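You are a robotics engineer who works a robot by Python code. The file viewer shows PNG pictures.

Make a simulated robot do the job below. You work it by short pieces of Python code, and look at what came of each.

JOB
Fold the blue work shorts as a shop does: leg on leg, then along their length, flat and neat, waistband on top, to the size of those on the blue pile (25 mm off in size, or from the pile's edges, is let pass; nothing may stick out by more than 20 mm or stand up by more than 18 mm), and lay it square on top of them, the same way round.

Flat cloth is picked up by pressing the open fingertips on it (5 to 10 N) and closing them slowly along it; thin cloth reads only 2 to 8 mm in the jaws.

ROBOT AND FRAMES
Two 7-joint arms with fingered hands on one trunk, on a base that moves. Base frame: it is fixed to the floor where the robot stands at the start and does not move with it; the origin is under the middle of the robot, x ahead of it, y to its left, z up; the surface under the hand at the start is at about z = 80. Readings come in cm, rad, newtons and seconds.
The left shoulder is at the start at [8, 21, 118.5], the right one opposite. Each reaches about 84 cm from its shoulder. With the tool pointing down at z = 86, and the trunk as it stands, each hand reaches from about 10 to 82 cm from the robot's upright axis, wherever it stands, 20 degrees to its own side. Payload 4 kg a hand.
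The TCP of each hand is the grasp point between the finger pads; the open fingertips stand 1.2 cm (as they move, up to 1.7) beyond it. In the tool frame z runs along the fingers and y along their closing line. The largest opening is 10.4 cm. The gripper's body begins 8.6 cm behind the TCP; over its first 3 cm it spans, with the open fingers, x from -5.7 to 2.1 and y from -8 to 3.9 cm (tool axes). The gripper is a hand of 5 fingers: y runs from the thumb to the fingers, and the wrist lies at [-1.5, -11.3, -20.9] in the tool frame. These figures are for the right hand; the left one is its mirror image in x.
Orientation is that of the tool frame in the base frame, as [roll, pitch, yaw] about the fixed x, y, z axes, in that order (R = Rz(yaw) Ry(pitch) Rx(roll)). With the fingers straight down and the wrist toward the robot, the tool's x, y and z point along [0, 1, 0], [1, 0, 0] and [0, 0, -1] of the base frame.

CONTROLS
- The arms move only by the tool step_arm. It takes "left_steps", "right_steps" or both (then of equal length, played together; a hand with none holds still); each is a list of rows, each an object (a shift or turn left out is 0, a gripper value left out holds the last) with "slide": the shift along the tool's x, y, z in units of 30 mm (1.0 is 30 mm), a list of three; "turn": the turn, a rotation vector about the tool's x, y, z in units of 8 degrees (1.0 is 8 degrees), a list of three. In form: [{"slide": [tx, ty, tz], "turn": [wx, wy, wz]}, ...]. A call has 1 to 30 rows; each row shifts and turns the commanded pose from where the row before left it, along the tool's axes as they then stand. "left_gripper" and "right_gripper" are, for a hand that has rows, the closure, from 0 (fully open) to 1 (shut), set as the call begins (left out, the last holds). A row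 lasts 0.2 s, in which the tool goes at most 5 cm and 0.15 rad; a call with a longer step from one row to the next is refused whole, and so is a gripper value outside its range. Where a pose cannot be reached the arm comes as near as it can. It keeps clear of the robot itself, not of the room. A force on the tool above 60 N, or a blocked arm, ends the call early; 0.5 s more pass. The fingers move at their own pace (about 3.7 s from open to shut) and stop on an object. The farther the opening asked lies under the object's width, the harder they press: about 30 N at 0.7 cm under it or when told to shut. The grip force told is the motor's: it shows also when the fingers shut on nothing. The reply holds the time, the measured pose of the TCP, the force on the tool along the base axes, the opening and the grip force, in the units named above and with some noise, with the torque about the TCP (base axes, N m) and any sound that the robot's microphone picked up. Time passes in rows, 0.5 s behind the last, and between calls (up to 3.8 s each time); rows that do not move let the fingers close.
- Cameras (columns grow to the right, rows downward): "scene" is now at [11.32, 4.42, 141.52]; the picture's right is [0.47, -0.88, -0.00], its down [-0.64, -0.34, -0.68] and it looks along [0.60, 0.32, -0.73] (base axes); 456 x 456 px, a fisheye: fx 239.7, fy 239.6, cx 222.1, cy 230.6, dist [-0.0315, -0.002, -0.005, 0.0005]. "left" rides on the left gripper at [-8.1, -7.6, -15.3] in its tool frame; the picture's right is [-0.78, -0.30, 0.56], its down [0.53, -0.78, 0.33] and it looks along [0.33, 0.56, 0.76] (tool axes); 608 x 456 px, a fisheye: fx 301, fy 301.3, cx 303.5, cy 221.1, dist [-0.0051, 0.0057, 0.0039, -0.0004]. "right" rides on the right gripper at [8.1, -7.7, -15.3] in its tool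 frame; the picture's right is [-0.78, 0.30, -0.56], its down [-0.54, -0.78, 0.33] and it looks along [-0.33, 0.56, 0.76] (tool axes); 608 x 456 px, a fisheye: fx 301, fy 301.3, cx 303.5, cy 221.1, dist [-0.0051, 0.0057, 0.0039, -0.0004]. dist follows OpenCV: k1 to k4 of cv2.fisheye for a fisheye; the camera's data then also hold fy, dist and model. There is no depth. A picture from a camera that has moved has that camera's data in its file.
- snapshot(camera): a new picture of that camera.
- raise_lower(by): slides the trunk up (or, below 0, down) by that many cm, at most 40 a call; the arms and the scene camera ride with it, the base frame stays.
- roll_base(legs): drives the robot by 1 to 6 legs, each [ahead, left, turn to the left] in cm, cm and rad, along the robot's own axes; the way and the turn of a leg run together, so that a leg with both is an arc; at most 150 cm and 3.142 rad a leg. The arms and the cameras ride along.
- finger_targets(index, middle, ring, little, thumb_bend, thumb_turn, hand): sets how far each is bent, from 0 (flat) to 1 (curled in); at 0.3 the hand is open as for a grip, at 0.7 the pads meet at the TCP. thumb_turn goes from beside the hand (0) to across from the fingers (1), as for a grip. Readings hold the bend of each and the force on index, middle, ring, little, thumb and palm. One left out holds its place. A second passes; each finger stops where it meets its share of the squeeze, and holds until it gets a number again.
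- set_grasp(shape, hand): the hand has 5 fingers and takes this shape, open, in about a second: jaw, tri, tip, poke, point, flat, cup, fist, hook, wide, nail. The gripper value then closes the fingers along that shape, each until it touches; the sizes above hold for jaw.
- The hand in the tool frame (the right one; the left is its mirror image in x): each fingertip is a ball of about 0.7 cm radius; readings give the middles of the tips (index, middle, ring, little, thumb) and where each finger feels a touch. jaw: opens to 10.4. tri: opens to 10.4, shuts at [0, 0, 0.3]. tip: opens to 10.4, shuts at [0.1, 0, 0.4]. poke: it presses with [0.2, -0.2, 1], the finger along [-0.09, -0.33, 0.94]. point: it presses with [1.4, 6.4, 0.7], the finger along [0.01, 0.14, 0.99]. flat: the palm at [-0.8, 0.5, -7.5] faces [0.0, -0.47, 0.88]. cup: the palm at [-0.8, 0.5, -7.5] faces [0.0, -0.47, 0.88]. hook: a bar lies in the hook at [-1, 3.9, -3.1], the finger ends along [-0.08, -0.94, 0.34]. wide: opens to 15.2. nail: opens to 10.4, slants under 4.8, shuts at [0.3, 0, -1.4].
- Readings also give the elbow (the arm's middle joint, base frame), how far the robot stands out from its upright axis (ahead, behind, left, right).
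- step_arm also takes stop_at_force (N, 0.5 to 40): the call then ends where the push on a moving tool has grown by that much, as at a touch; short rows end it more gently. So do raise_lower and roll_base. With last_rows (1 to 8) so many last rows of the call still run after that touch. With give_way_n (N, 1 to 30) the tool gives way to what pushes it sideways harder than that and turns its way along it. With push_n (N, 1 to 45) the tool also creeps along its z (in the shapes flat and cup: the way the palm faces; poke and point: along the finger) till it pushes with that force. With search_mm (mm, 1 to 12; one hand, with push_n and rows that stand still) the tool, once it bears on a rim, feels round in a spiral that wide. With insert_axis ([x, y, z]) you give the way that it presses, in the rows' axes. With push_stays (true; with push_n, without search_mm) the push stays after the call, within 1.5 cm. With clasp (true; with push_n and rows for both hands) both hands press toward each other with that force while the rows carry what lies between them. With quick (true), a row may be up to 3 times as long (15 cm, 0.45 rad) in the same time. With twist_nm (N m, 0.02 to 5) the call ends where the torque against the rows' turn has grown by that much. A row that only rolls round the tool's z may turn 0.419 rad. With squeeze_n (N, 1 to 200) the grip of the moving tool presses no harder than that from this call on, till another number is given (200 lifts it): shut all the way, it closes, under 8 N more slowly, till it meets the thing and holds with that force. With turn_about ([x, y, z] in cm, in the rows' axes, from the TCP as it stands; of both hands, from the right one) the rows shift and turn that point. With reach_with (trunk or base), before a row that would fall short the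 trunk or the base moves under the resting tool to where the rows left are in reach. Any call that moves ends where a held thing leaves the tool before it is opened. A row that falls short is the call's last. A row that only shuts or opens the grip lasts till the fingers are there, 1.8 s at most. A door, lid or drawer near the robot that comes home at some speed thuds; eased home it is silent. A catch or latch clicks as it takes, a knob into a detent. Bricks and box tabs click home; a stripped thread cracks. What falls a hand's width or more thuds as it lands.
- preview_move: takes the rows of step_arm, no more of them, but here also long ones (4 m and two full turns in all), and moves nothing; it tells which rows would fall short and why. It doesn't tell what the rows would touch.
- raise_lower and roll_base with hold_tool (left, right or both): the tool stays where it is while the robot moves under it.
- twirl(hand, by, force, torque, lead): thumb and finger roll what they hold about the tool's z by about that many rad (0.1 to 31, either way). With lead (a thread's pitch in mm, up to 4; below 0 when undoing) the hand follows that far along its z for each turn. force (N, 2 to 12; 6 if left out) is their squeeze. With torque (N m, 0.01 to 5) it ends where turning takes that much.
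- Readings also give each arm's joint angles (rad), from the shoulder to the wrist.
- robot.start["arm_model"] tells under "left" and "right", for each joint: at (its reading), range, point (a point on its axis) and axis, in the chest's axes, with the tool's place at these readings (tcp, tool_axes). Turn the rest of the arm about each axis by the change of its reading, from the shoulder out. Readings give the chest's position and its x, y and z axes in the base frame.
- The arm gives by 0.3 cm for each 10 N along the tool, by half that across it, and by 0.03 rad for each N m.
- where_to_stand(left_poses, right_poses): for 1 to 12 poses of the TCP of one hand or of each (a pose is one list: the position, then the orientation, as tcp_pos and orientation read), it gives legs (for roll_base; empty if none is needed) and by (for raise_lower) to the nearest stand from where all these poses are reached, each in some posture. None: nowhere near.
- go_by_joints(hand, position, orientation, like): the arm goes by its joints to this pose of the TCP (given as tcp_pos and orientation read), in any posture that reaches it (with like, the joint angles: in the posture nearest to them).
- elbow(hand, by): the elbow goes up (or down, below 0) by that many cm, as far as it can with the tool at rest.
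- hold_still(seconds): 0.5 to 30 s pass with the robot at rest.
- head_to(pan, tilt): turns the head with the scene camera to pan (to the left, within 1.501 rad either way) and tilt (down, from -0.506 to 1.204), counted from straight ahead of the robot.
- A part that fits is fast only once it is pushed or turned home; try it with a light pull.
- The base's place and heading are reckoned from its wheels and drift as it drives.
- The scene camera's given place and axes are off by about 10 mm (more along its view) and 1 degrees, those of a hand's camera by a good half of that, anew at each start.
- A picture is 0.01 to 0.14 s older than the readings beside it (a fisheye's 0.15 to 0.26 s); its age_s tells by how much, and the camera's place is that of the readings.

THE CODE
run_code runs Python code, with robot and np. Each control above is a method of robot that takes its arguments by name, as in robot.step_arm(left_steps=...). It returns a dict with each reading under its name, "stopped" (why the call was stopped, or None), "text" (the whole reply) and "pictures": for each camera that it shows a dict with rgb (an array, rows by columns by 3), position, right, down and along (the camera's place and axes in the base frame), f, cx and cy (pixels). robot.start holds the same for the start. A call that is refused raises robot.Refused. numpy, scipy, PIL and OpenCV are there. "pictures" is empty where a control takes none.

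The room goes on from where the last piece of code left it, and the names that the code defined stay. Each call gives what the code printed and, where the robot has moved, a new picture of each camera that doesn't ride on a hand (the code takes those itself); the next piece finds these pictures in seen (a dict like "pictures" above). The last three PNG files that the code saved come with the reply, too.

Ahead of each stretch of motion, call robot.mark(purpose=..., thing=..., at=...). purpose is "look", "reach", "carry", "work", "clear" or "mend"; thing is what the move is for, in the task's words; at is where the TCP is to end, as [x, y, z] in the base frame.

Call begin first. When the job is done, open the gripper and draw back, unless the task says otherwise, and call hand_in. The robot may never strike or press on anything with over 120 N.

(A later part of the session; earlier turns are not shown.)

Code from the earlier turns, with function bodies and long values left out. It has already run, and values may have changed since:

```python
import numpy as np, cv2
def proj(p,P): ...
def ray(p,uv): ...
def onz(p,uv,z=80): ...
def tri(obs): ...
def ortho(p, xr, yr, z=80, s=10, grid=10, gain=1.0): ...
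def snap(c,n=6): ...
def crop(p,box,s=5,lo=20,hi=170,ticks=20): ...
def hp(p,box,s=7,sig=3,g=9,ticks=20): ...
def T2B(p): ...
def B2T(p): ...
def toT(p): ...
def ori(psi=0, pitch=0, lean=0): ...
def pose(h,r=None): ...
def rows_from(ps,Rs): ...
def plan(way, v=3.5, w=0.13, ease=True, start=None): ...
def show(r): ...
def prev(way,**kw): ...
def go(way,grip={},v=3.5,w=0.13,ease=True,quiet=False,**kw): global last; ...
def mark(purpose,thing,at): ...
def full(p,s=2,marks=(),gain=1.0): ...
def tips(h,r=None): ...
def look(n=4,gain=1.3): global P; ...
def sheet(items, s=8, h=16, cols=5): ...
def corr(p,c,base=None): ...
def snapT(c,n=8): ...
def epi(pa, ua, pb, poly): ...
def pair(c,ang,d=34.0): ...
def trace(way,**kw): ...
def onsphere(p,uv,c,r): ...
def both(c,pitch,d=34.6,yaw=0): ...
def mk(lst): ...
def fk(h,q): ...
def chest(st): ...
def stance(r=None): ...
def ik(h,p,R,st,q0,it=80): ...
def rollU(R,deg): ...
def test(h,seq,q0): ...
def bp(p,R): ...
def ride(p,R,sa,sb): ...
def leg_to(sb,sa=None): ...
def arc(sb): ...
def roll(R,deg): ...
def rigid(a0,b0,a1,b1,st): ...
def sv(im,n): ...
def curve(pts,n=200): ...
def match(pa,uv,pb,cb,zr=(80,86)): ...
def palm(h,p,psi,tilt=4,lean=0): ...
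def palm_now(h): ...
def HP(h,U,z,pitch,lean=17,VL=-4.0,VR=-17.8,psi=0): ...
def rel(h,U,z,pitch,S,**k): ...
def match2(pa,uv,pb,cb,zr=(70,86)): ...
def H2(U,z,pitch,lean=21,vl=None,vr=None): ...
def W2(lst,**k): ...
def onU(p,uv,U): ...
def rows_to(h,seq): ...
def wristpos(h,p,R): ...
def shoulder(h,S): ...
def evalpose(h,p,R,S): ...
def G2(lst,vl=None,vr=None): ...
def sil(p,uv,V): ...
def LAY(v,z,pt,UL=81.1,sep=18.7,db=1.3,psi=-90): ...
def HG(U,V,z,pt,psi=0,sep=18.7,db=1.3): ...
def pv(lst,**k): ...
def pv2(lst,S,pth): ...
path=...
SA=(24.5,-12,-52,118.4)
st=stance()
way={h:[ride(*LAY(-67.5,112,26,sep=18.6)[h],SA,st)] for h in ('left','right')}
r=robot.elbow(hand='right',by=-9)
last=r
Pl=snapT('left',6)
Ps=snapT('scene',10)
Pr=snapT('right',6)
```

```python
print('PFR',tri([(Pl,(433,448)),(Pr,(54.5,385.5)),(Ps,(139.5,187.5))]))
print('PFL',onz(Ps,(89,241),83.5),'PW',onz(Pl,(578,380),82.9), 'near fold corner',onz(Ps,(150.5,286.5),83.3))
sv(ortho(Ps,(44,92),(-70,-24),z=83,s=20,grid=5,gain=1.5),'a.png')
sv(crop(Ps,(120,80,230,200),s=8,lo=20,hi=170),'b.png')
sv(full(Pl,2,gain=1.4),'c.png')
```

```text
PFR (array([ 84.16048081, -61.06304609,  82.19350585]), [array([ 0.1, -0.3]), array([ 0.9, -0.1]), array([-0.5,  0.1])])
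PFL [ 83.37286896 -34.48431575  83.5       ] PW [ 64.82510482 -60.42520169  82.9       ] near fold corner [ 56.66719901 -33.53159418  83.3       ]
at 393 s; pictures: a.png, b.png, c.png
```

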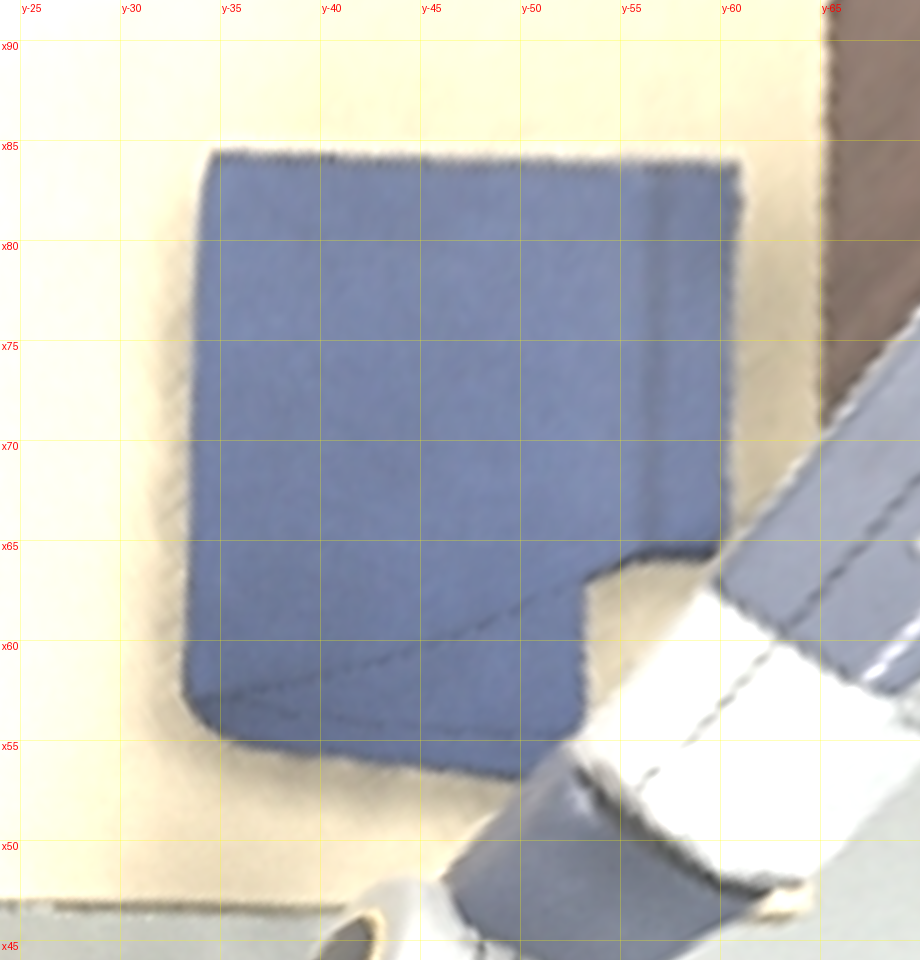

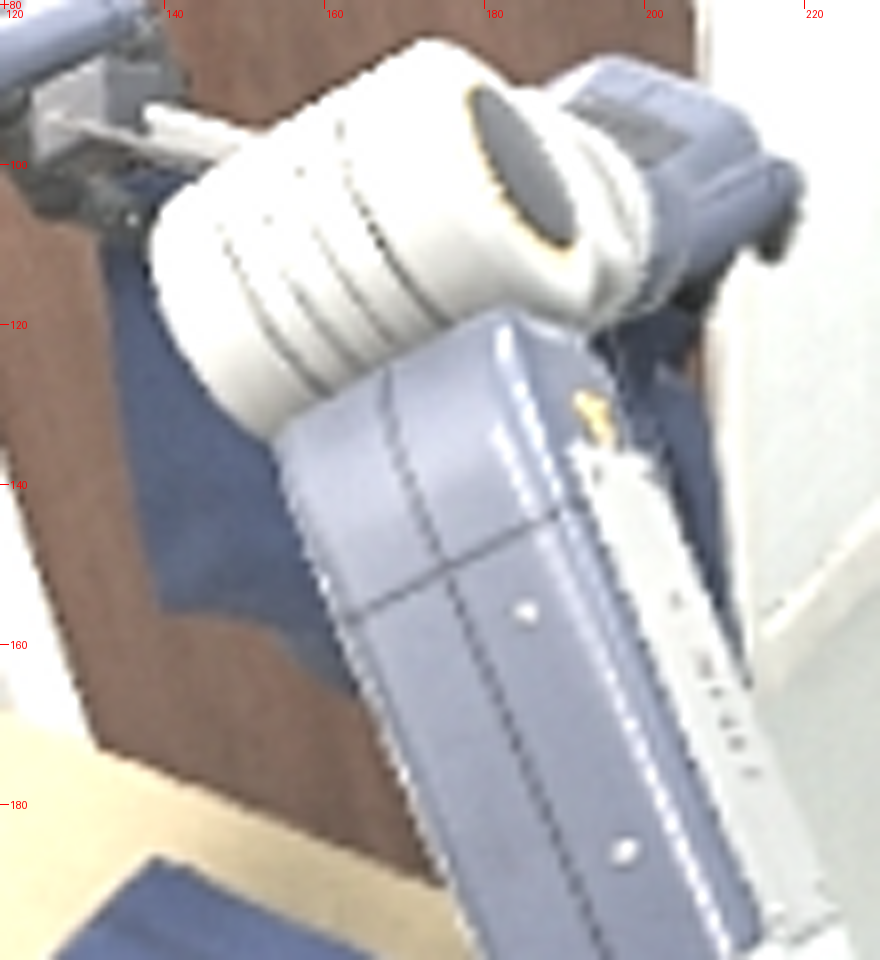

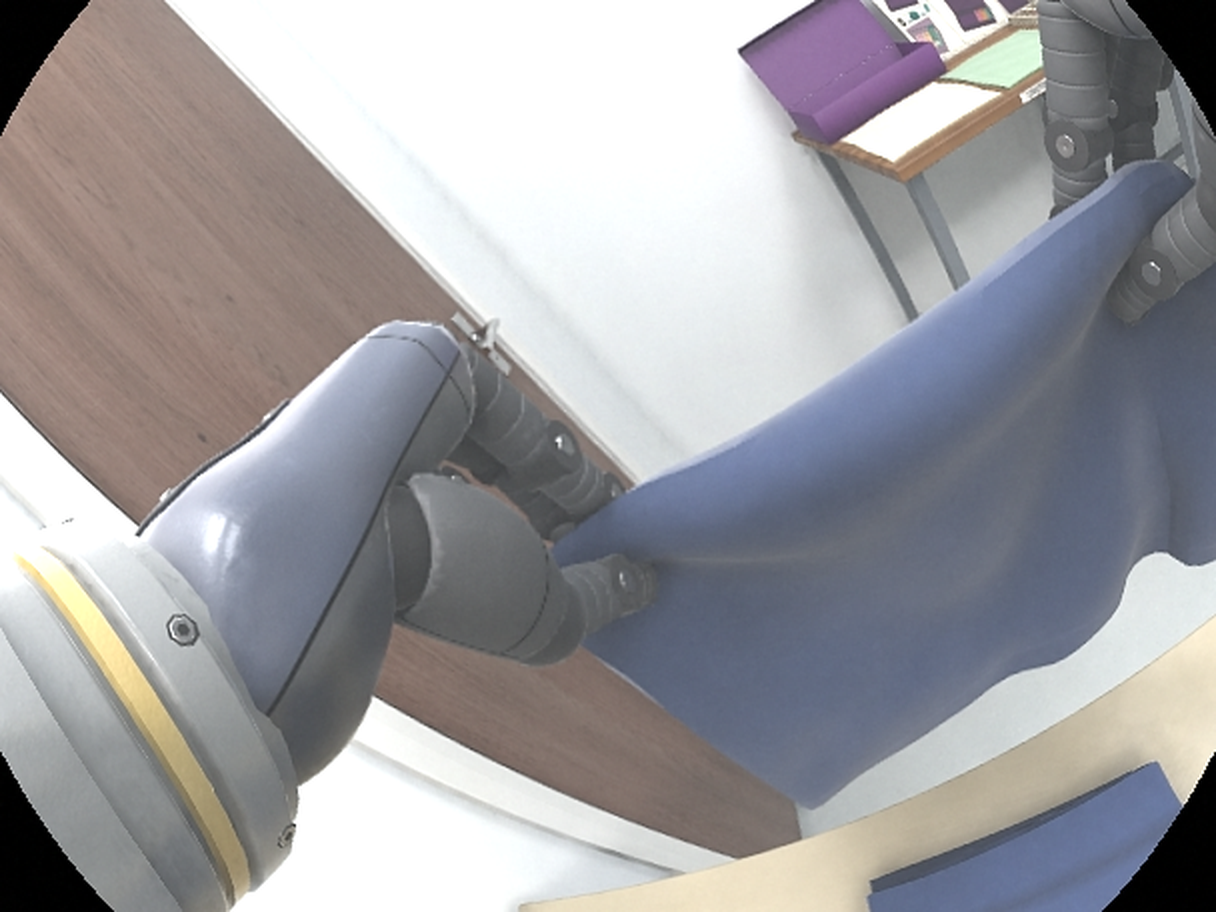

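```python
sv(full(Pr,2,gain=1.5),'a.png')
print('hem left',tri([(Pl,(408,404)),(Ps,(139.5,155.5))]))
print('flute',tri([(Pl,(577,275)),(Pr,(236,394))]))
print(pose('left')[0],pose('right')[0])
```

```text
hem left (array([ 81.64799661, -63.50697103,  95.8332527 ]), [array([-0.4,  1.1]), array([ 0.3, -0.2])])
flute (array([ 63.06017633, -65.26159762,  98.02493604]), [array([0.7, 1.1]), array([ 0.4, -1.2])])
[ 80.73192074 -67.92904072 111.98      ] [ 62.18618174 -67.99660433 110.58      ]
at 393 s; pictures: a.png
```

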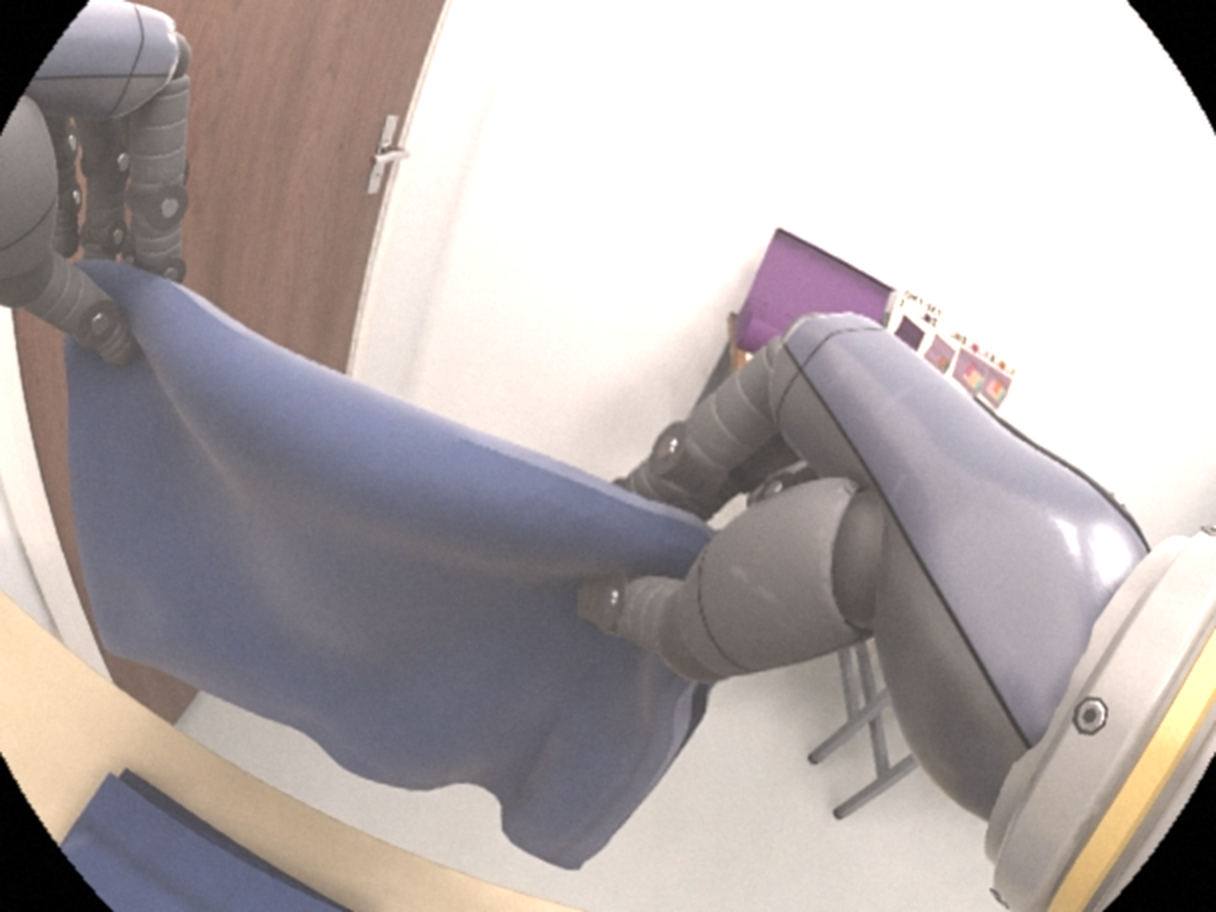

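```python
def LY(v,z,pt,UL=80.4): return LAY(v,z,pt,UL=UL,sep=18.6,psi=-91)
pth=[(-68.5,104,28),(-68,98,30),(-62.5,97.4,32),(-59,95.5,34)]
way={h:[LY(*a)[h] for a in pth] for h in ('left','right')}
prev(way,v=1.5)
r=go(way,v=1.5)
print(np.round(last['left_joint angles'],2),np.round(last['right_joint angles'],2))
look(2,1.4)
```

```text
18 rows: every row is in reach
left fingertips at the last pose, as now bent (base frame): [[96.2, -25.4, 95.3], [97.8, -24.7, 95.3], [99.3, -23.6, 95.4], [100.5, -22.5, 96.7], [96.0, -23.8, 94.5]]
right fingertips at the last pose, as now bent (base frame): [[80.4, -32.0, 94.6], [79.1, -32.9, 93.9], [77.3, -33.0, 93.7], [76.7, -36.8, 96.4], [79.2, -31.1, 93.4]]
left T [ 80.44 -59.04  95.54] y [-0.02 -0.83  0.56] z [-0.01 -0.56 -0.83] F [-0.5 -0.4 -1.5] w 0.0 gf 30.1 ff [0.0, 0.0, 0.0, 0.0, 0.0, 0.1] elb [ 68. -12. 100.]
right T [ 61.88 -59.39  94.54] y [-0.01 -0.83  0.56] z [ 0.34 -0.53 -0.78] F [ 1.4 -0.8  1.3] w 0.0 gf 30.2 ff [0.0, 0.0, 0.0, 0.0, 0.1, 0.1] elb [ 26. -33.  92.]
t 397.7 stopped None chest [ 24.4 -12.2 118.5]
["left joints allow a turn about the tool's z of: [0.873, -2.967]", "right joints allow a turn about the tool's z of: [1.92, -4.538]", 'stops so far: 1, the hardest at 77 N']
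[ 0.56  0.95 -0.81  1.03  1.46 -0.76 -0.87] [-0.76  0.56  0.05  1.37 -1.14 -1.24  1.38]
at 398 s; pictures: scene, a.png, b.png, c.png
```

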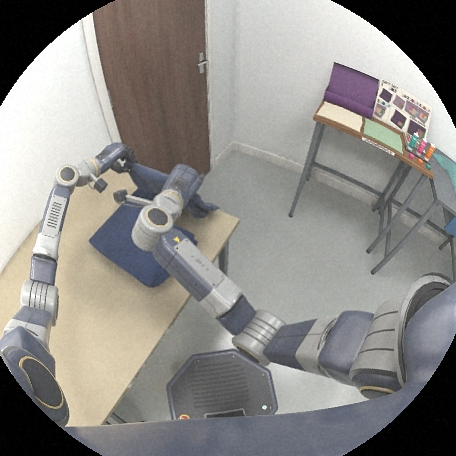

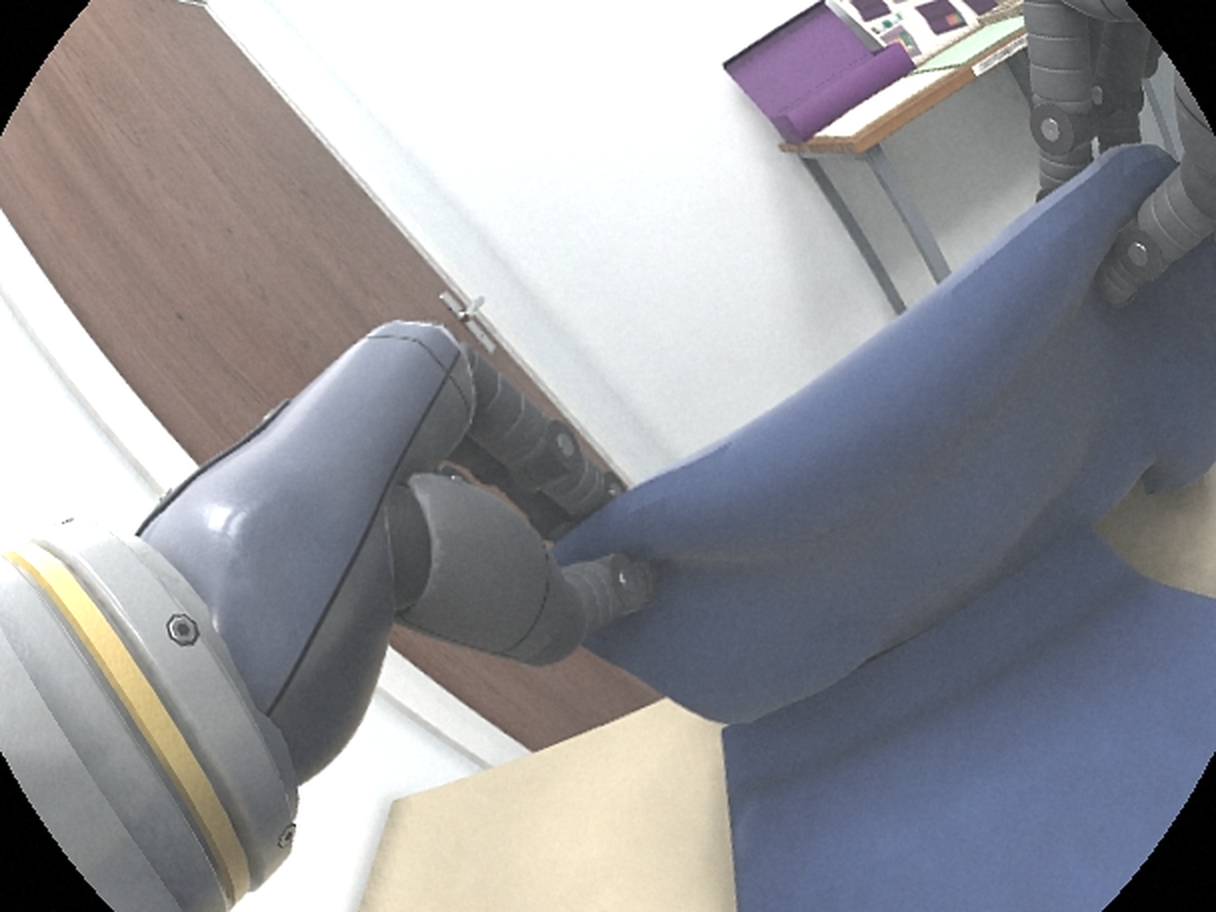

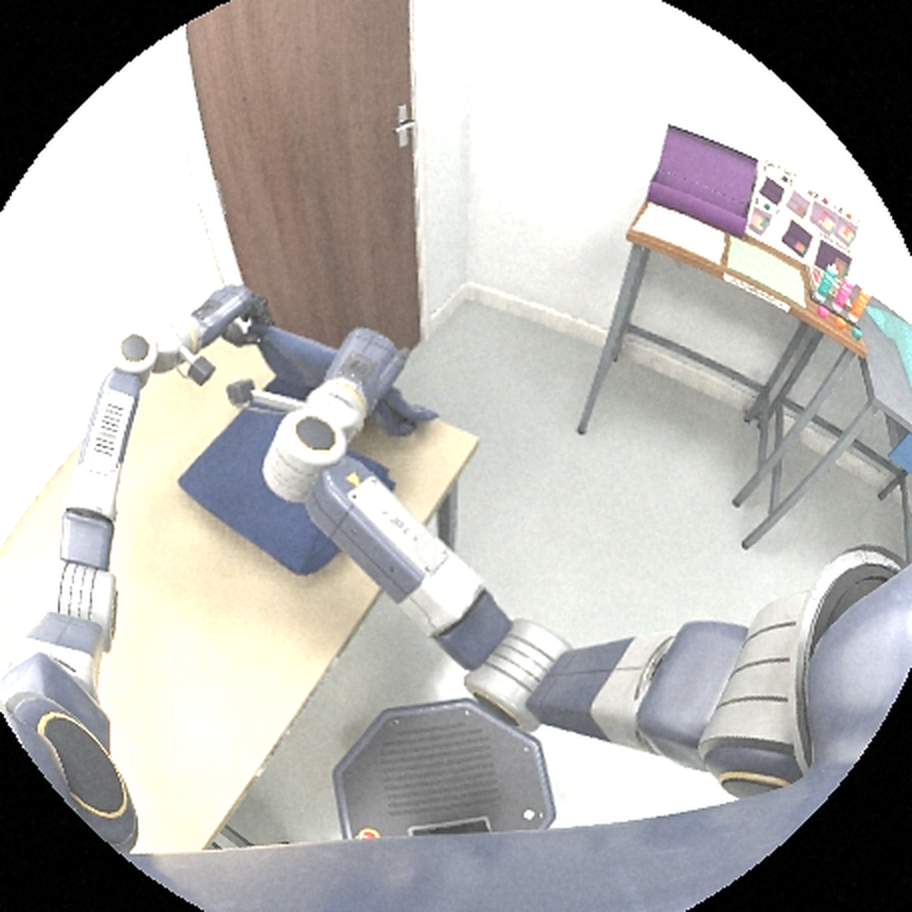

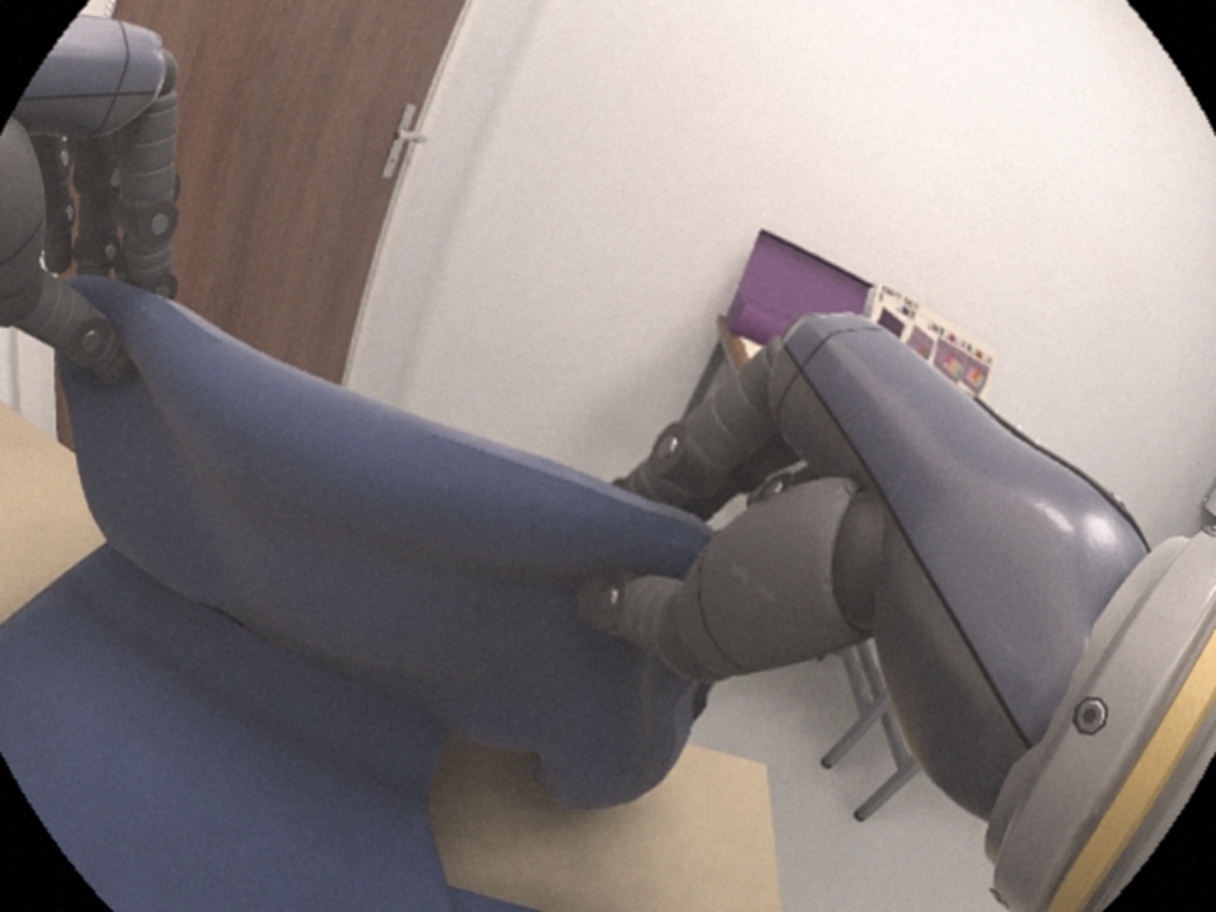

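```python
st=stance(); SB=(24.4,st[1]+13.5,st[2],118.4)
r=robot.roll_base(legs=[arc(SB)]); last=r; show(r); print(stance())
pth=[(-41.5,90.5,40),(-39.3,88,43)]
way={h:[LY(*a)[h] for a in pth] for h in ('left','right')}
prev(way,v=1.2)
r=go(way,v=1.2)
print(np.round(last['left_joint angles'],2),np.round(last['right_joint angles'],2))
look(3,1.4)
```

```text
left T [ 80.28 -45.25  95.49] y [-0.02 -0.83  0.56] z [-0.02 -0.56 -0.83] F [-1.3  0.6 -0.6] w 0.0 gf 30.1 ff [0.1, 0.0, 0.0, 0.0, 0.0, 0.1] elb [ 68.   2. 100.]
right T [ 61.72 -45.55  94.51] y [-0.02 -0.83  0.56] z [ 0.34 -0.53 -0.78] F [ 2.4 -1.4  2.8] w 0.0 gf 30.1 ff [0.0, 0.0, 0.0, 0.1, 0.0, 0.0] elb [ 26. -19.  92.]
t 399.9 stopped None chest [ 24.3   1.6 118.4]
['stops so far: 1, the hardest at 77 N']
(np.float64(24.324481857206464), np.float64(1.6370957144998404), np.float64(-52.36676314193363), np.float64(118.45))
9 rows: every row is in reach
left fingertips at the last pose, as now bent (base frame): [[88.8, -7.1, 87.9], [90.4, -6.4, 87.9], [91.9, -5.3, 87.9], [93.0, -4.0, 89.1], [88.7, -5.6, 86.8]]
right fingertips at the last pose, as now bent (base frame): [[73.1, -14.2, 87.6], [71.9, -15.2, 87.0], [70.1, -15.3, 86.7], [69.4, -18.7, 89.9], [72.0, -13.4, 86.2]]
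left T [ 80.37 -39.27  88.05] y [-0.02 -0.73  0.68] z [-0.01 -0.68 -0.73] F [-1.4  1.2 -2. ] w 0.0 gf 30.3 ff [0.1, 0.0, 0.0, 0.1, 0.0, 0.0] elb [62.  6. 93.]
right T [ 61.81 -40.19  87.45] y [-0.01 -0.73  0.68] z [ 0.33 -0.65 -0.69] F [ 2.9 -3.1  4.7] w 0.0 gf 29.6 ff [0.0, 0.0, 0.1, 0.0, 0.0, 0.0] elb [ 23. -18.  91.]
t 402.4 stopped None chest [ 24.3   1.7 118.5]
["left joints allow a turn about the tool's z of: [1.745, -0.524]", "right joints allow a turn about the tool's z of: [1.571, -4.887]", 'stops so far: 1, the hardest at 77 N']
[ 0.66  0.64 -0.66  1.06  1.69 -0.8  -1.38] [-0.84  0.45 -0.06  1.17 -1.39 -1.3   1.74]
at 402 s; pictures: scene, a.png, b.png, c.png
```

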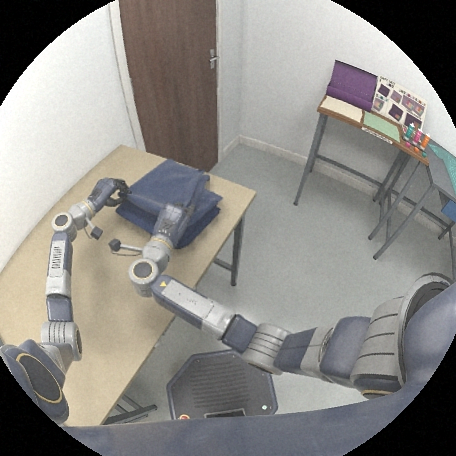

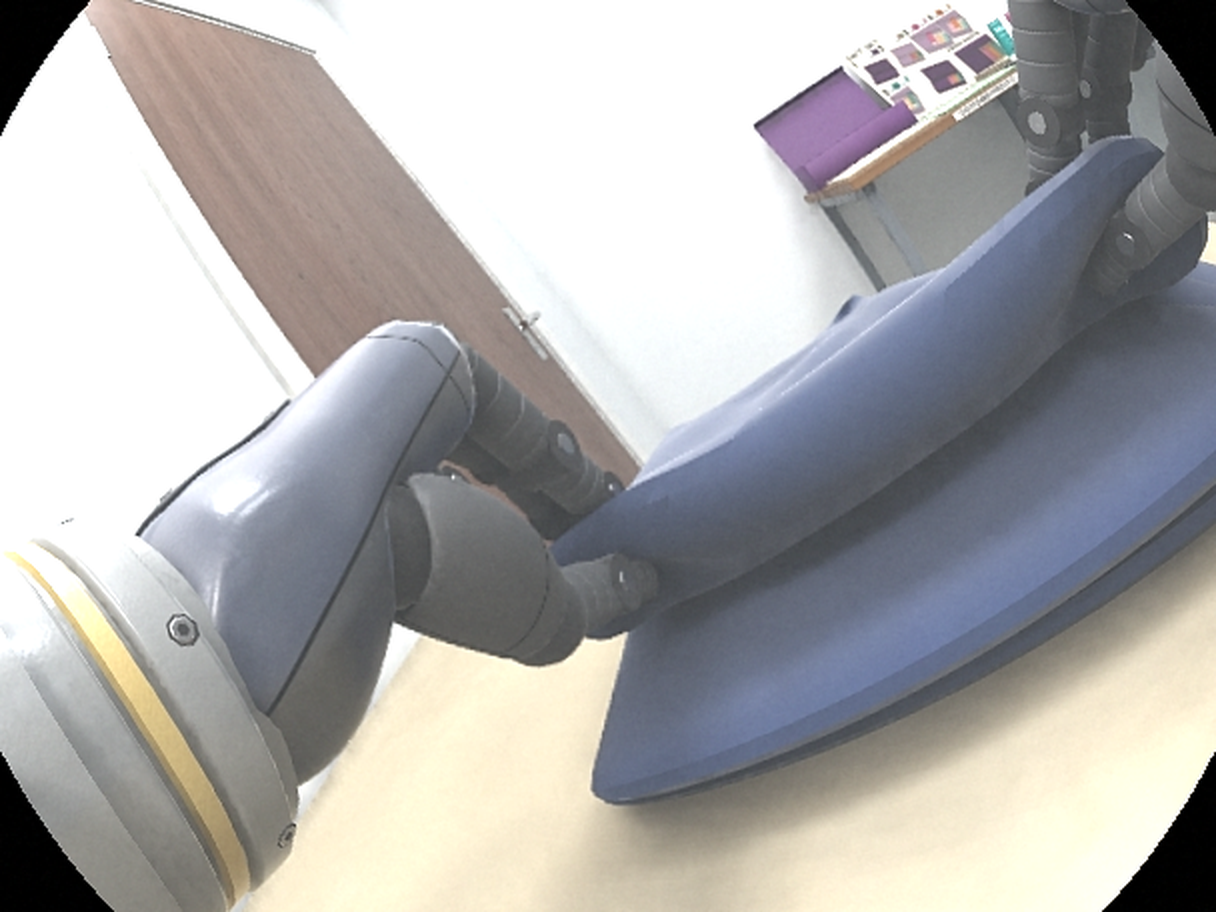

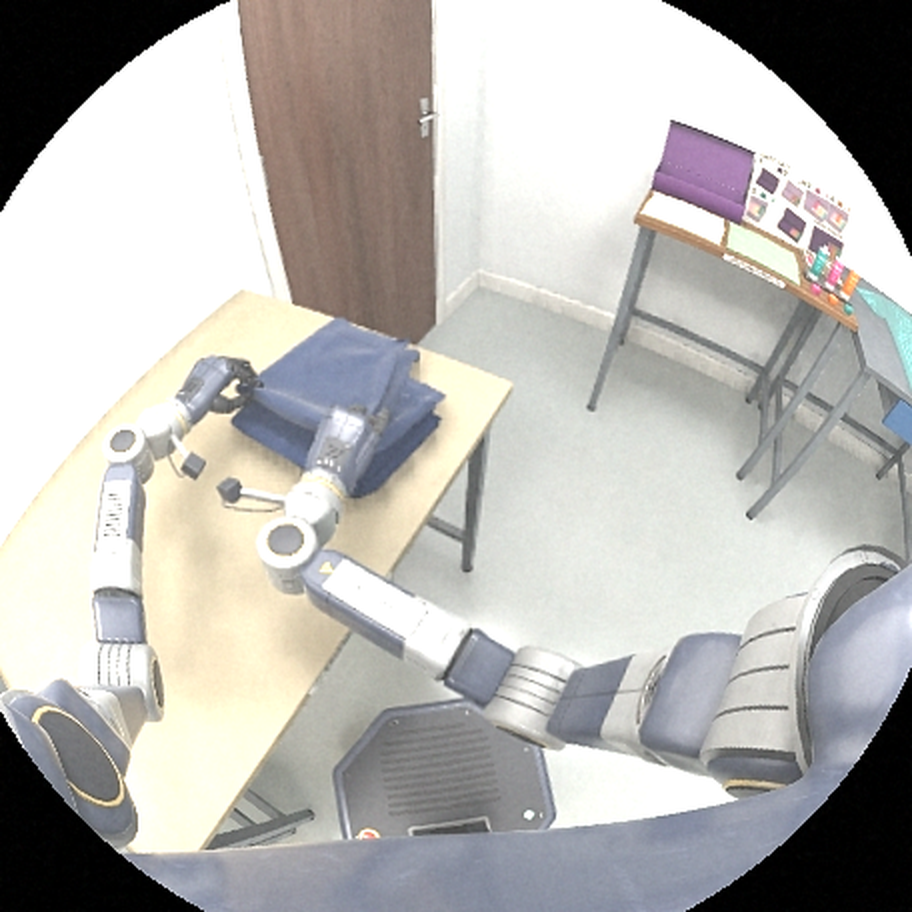

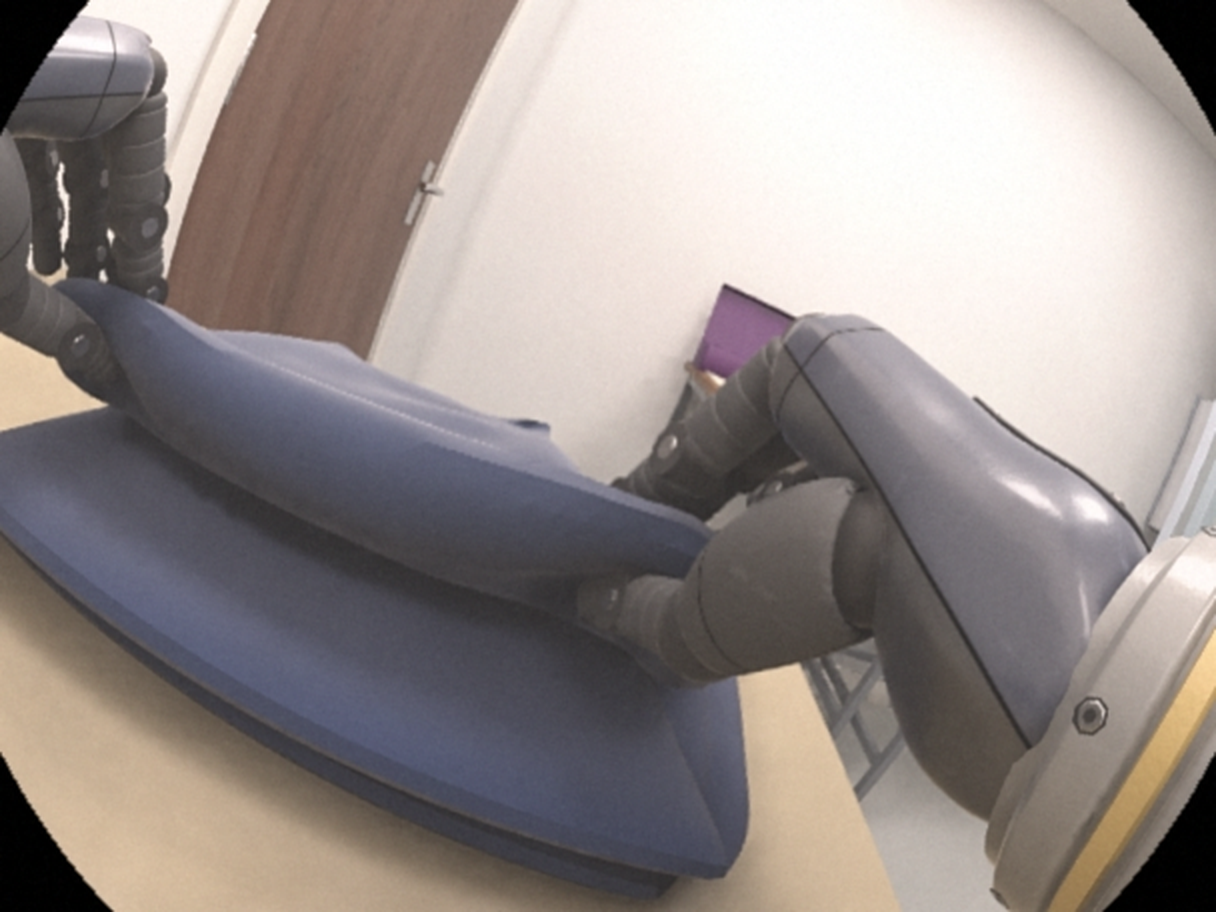

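```python
Pl=snapT('left',8); Ps=snapT('scene',12); Pr=snapT('right',8)
sv(ortho(Ps,(46,92),(-70,-24),z=84,s=20,grid=5,gain=1.6),'a.png')
sv(crop(Ps,(105,150,235,255),s=9,lo=25,hi=170),'b.png')
print('PFL',tri([(Pl,(296,394)),(Ps,(116,210.5))]), onz(Pl,(296,394),83.3))
print('near fold corner',onz(Pr,(363,436),83.3))
for uv in [(350,386),(450,341),(550,272)]: print(np.round(onz(Pl,uv,83.2),2))
for uv in [(50,297),(150,368),(280,420)]: print(np.round(onz(Pr,uv,83.2),2))
print('far edge',[np.round(onz(Pl,uv,83.3),2) for uv in [(304,360),(313,322)]],[np.round(onz(Pr,uv,83.3),2) for uv in [(5,215),(50,204)]])
sv(ortho(Pl,(52,92),(-50,-26),z=83.3,s=24,grid=5,gain=1.4),'c.png')
```

```text
PFL (array([ 83.86392295, -34.68690258,  83.06651388]), [array([2.8, 0.2]), array([-0.4, -0.3])]) [ 83.87300525 -34.53824955  83.3       ]
near fold corner [ 56.74731795 -32.92673153  83.3       ]
[ 79.94 -33.66  83.2 ]
[ 74.05 -33.54  83.2 ]
[ 68.02 -33.77  83.2 ]
[ 74.61 -33.57  83.2 ]
[ 67.71 -32.92  83.2 ]
[ 61.17 -32.83  83.2 ]
far edge [array([ 83.81, -37.64,  83.3 ]), array([ 83.67, -41.96,  83.3 ])] [array([ 83.91, -37.18,  83.3 ]), array([ 83.56, -42.04,  83.3 ])]
at 402 s; pictures: a.png, b.png, c.png
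```

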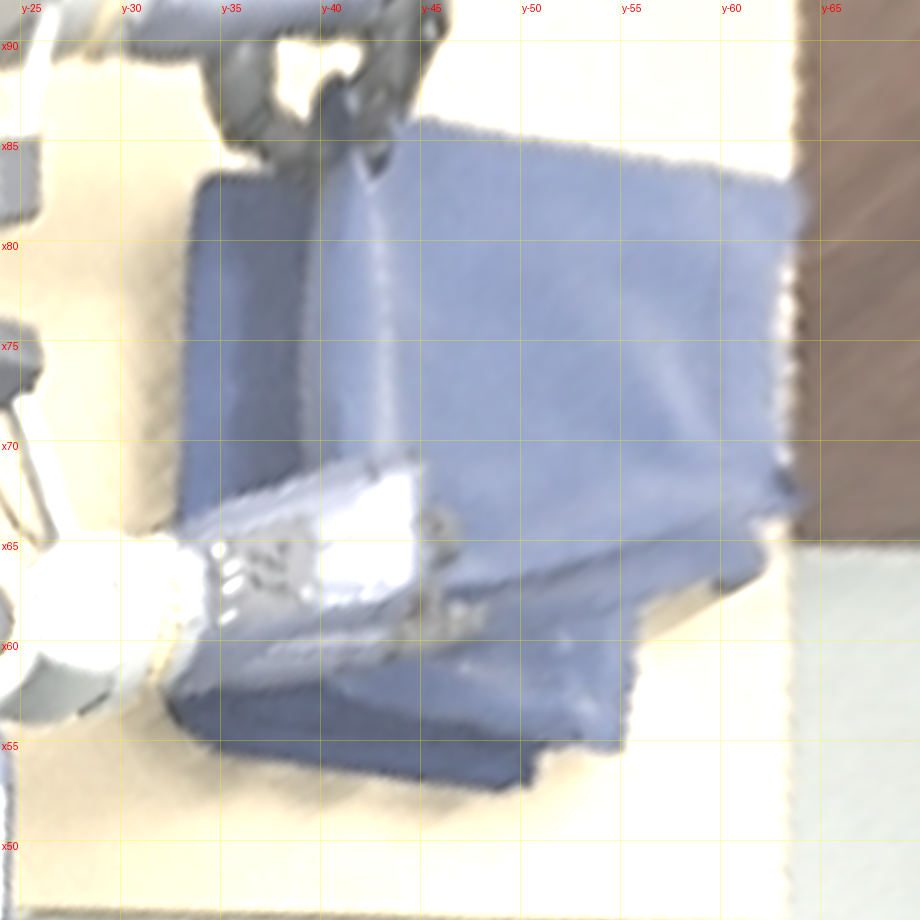

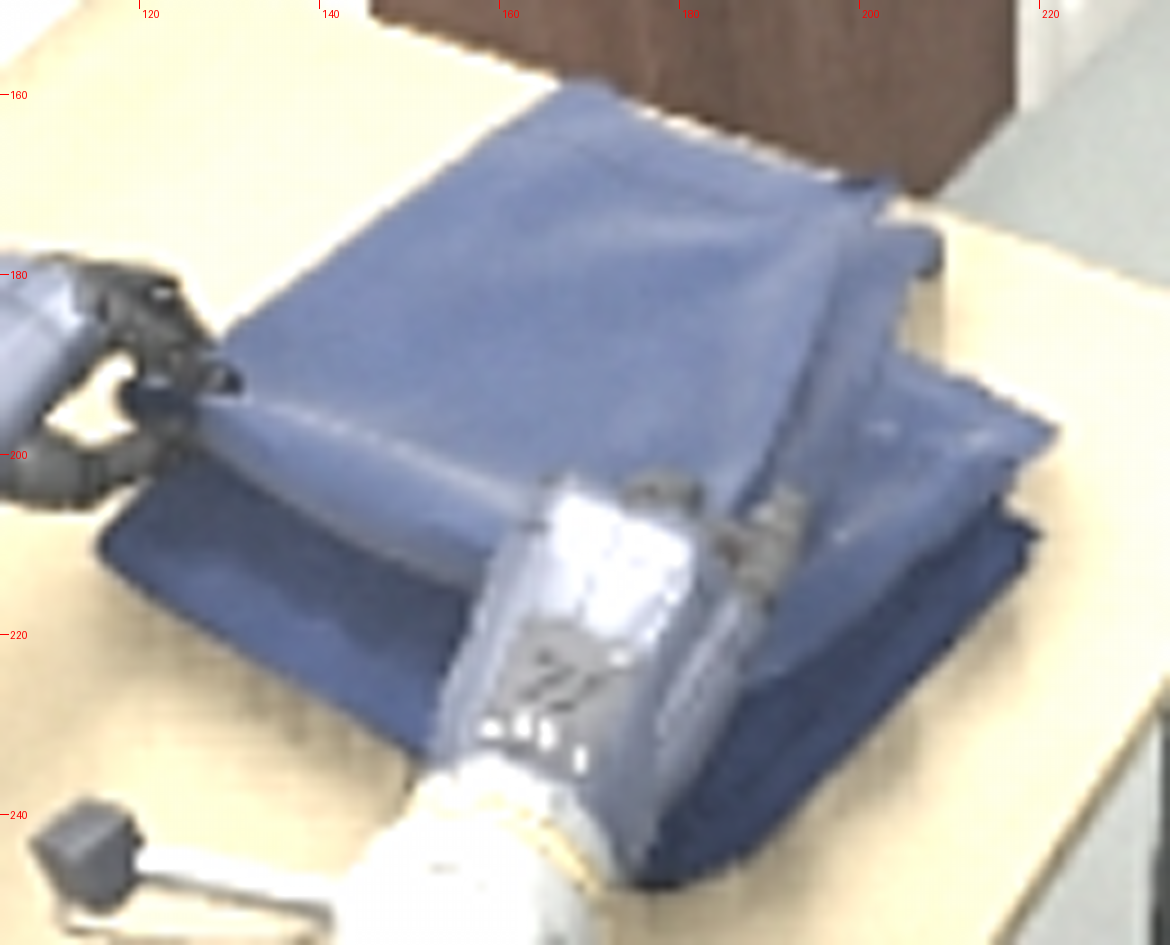

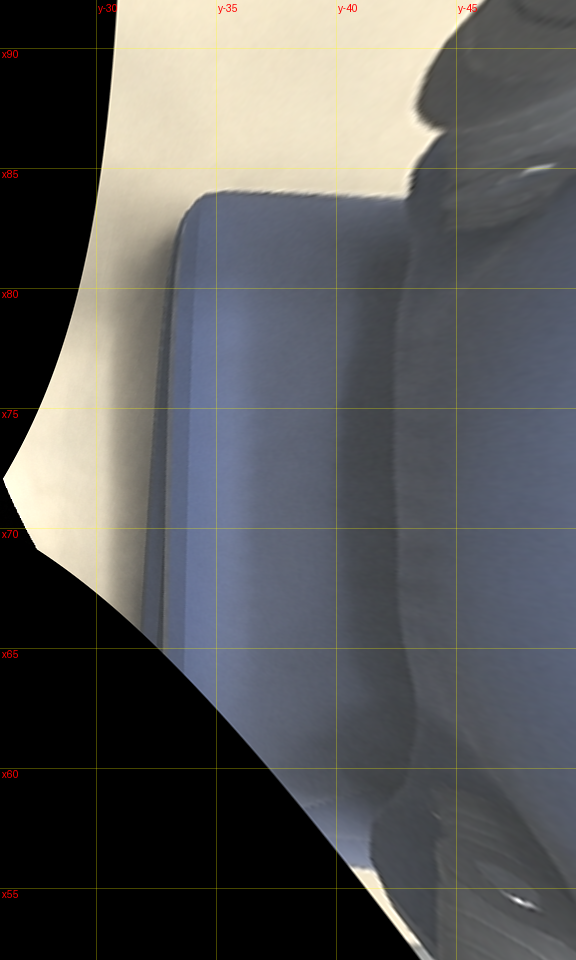

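```python
def LY2(v,z,pt,UL=80.5):
    o=LAY(v,z,pt,UL=UL,sep=18.6,psi=-91.3,db=1.2); p,R=o['right']; p=p.copy(); p[2]=z; o['right']=(p,R); return o
pth=[(-37.5,86.3,46),(-35.9,85.5,48)]
way={h:[LY2(*a)[h] for a in pth] for h in ('left','right')}
prev(way,v=0.8)
r=go(way,v=0.8,stop_at_force=12)
print(np.round(tips('left'),1),np.round(tips('right'),1))
Pl=snapT('left',4); Ps=snapT('scene',12); Pr=snapT('right',4)
sv(full(Pl,2,gain=1.4),'a.png'); sv(full(Pr,2,gain=1.5),'c.png')
sv(ortho(Ps,(46,92),(-70,-24),z=84.5,s=20,grid=5,gain=1.6),'b.png')
```

```text
6 rows: every row is in reach
left fingertips at the last pose, as now bent (base frame): [[87.7, -3.9, 85.4], [89.2, -3.2, 85.4], [90.7, -2.2, 85.4], [91.8, -0.8, 86.5], [87.6, -2.5, 84.2]]
right fingertips at the last pose, as now bent (base frame): [[71.9, -10.8, 85.7], [70.7, -12.0, 85.2], [68.8, -12.1, 84.8], [68.0, -15.1, 88.2], [70.8, -10.2, 84.2]]
left T [ 80.48 -35.97  85.7 ] y [-0.01 -0.67  0.74] z [-0.02 -0.74 -0.67] F [ 0.1 -3.8  4.2] w 0.0 gf 30.2 ff [0.0, 0.1, 0.0, 0.0, 0.0, 0.0] elb [59.  7. 92.]
right T [ 61.8  -36.67  85.65] y [-0.02 -0.67  0.74] z [ 0.33 -0.71 -0.63] F [ 2.6 -4.3  7.5] w 0.0 gf 30.4 ff [0.0, 0.1, 0.1, 0.0, 0.0, 0.0] elb [ 24. -18.  91.]
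t 404.7 stopped None chest [ 24.2   1.7 118.5]
["left joints allow a turn about the tool's z of: [1.745, -0.524]", "right joints allow a turn about the tool's z of: [1.396, -1.222]", 'stops so far: 1, the hardest at 77 N']
[[ 79.7 -36.6  85.7]
 [ 81.5 -36.6  85.7]
 [ 83.3 -36.2  85.7]
 [ 84.8 -35.1  86.8]
 [ 80.2 -35.2  84.5]] [[ 62.5 -37.   85.8]
 [ 61.  -37.6  85.3]
 [ 59.3 -37.2  84.8]
 [ 57.3 -39.6  88.3]
 [ 61.8 -36.1  84.3]]
at 405 s; pictures: scene, a.png, c.png, b.png
```

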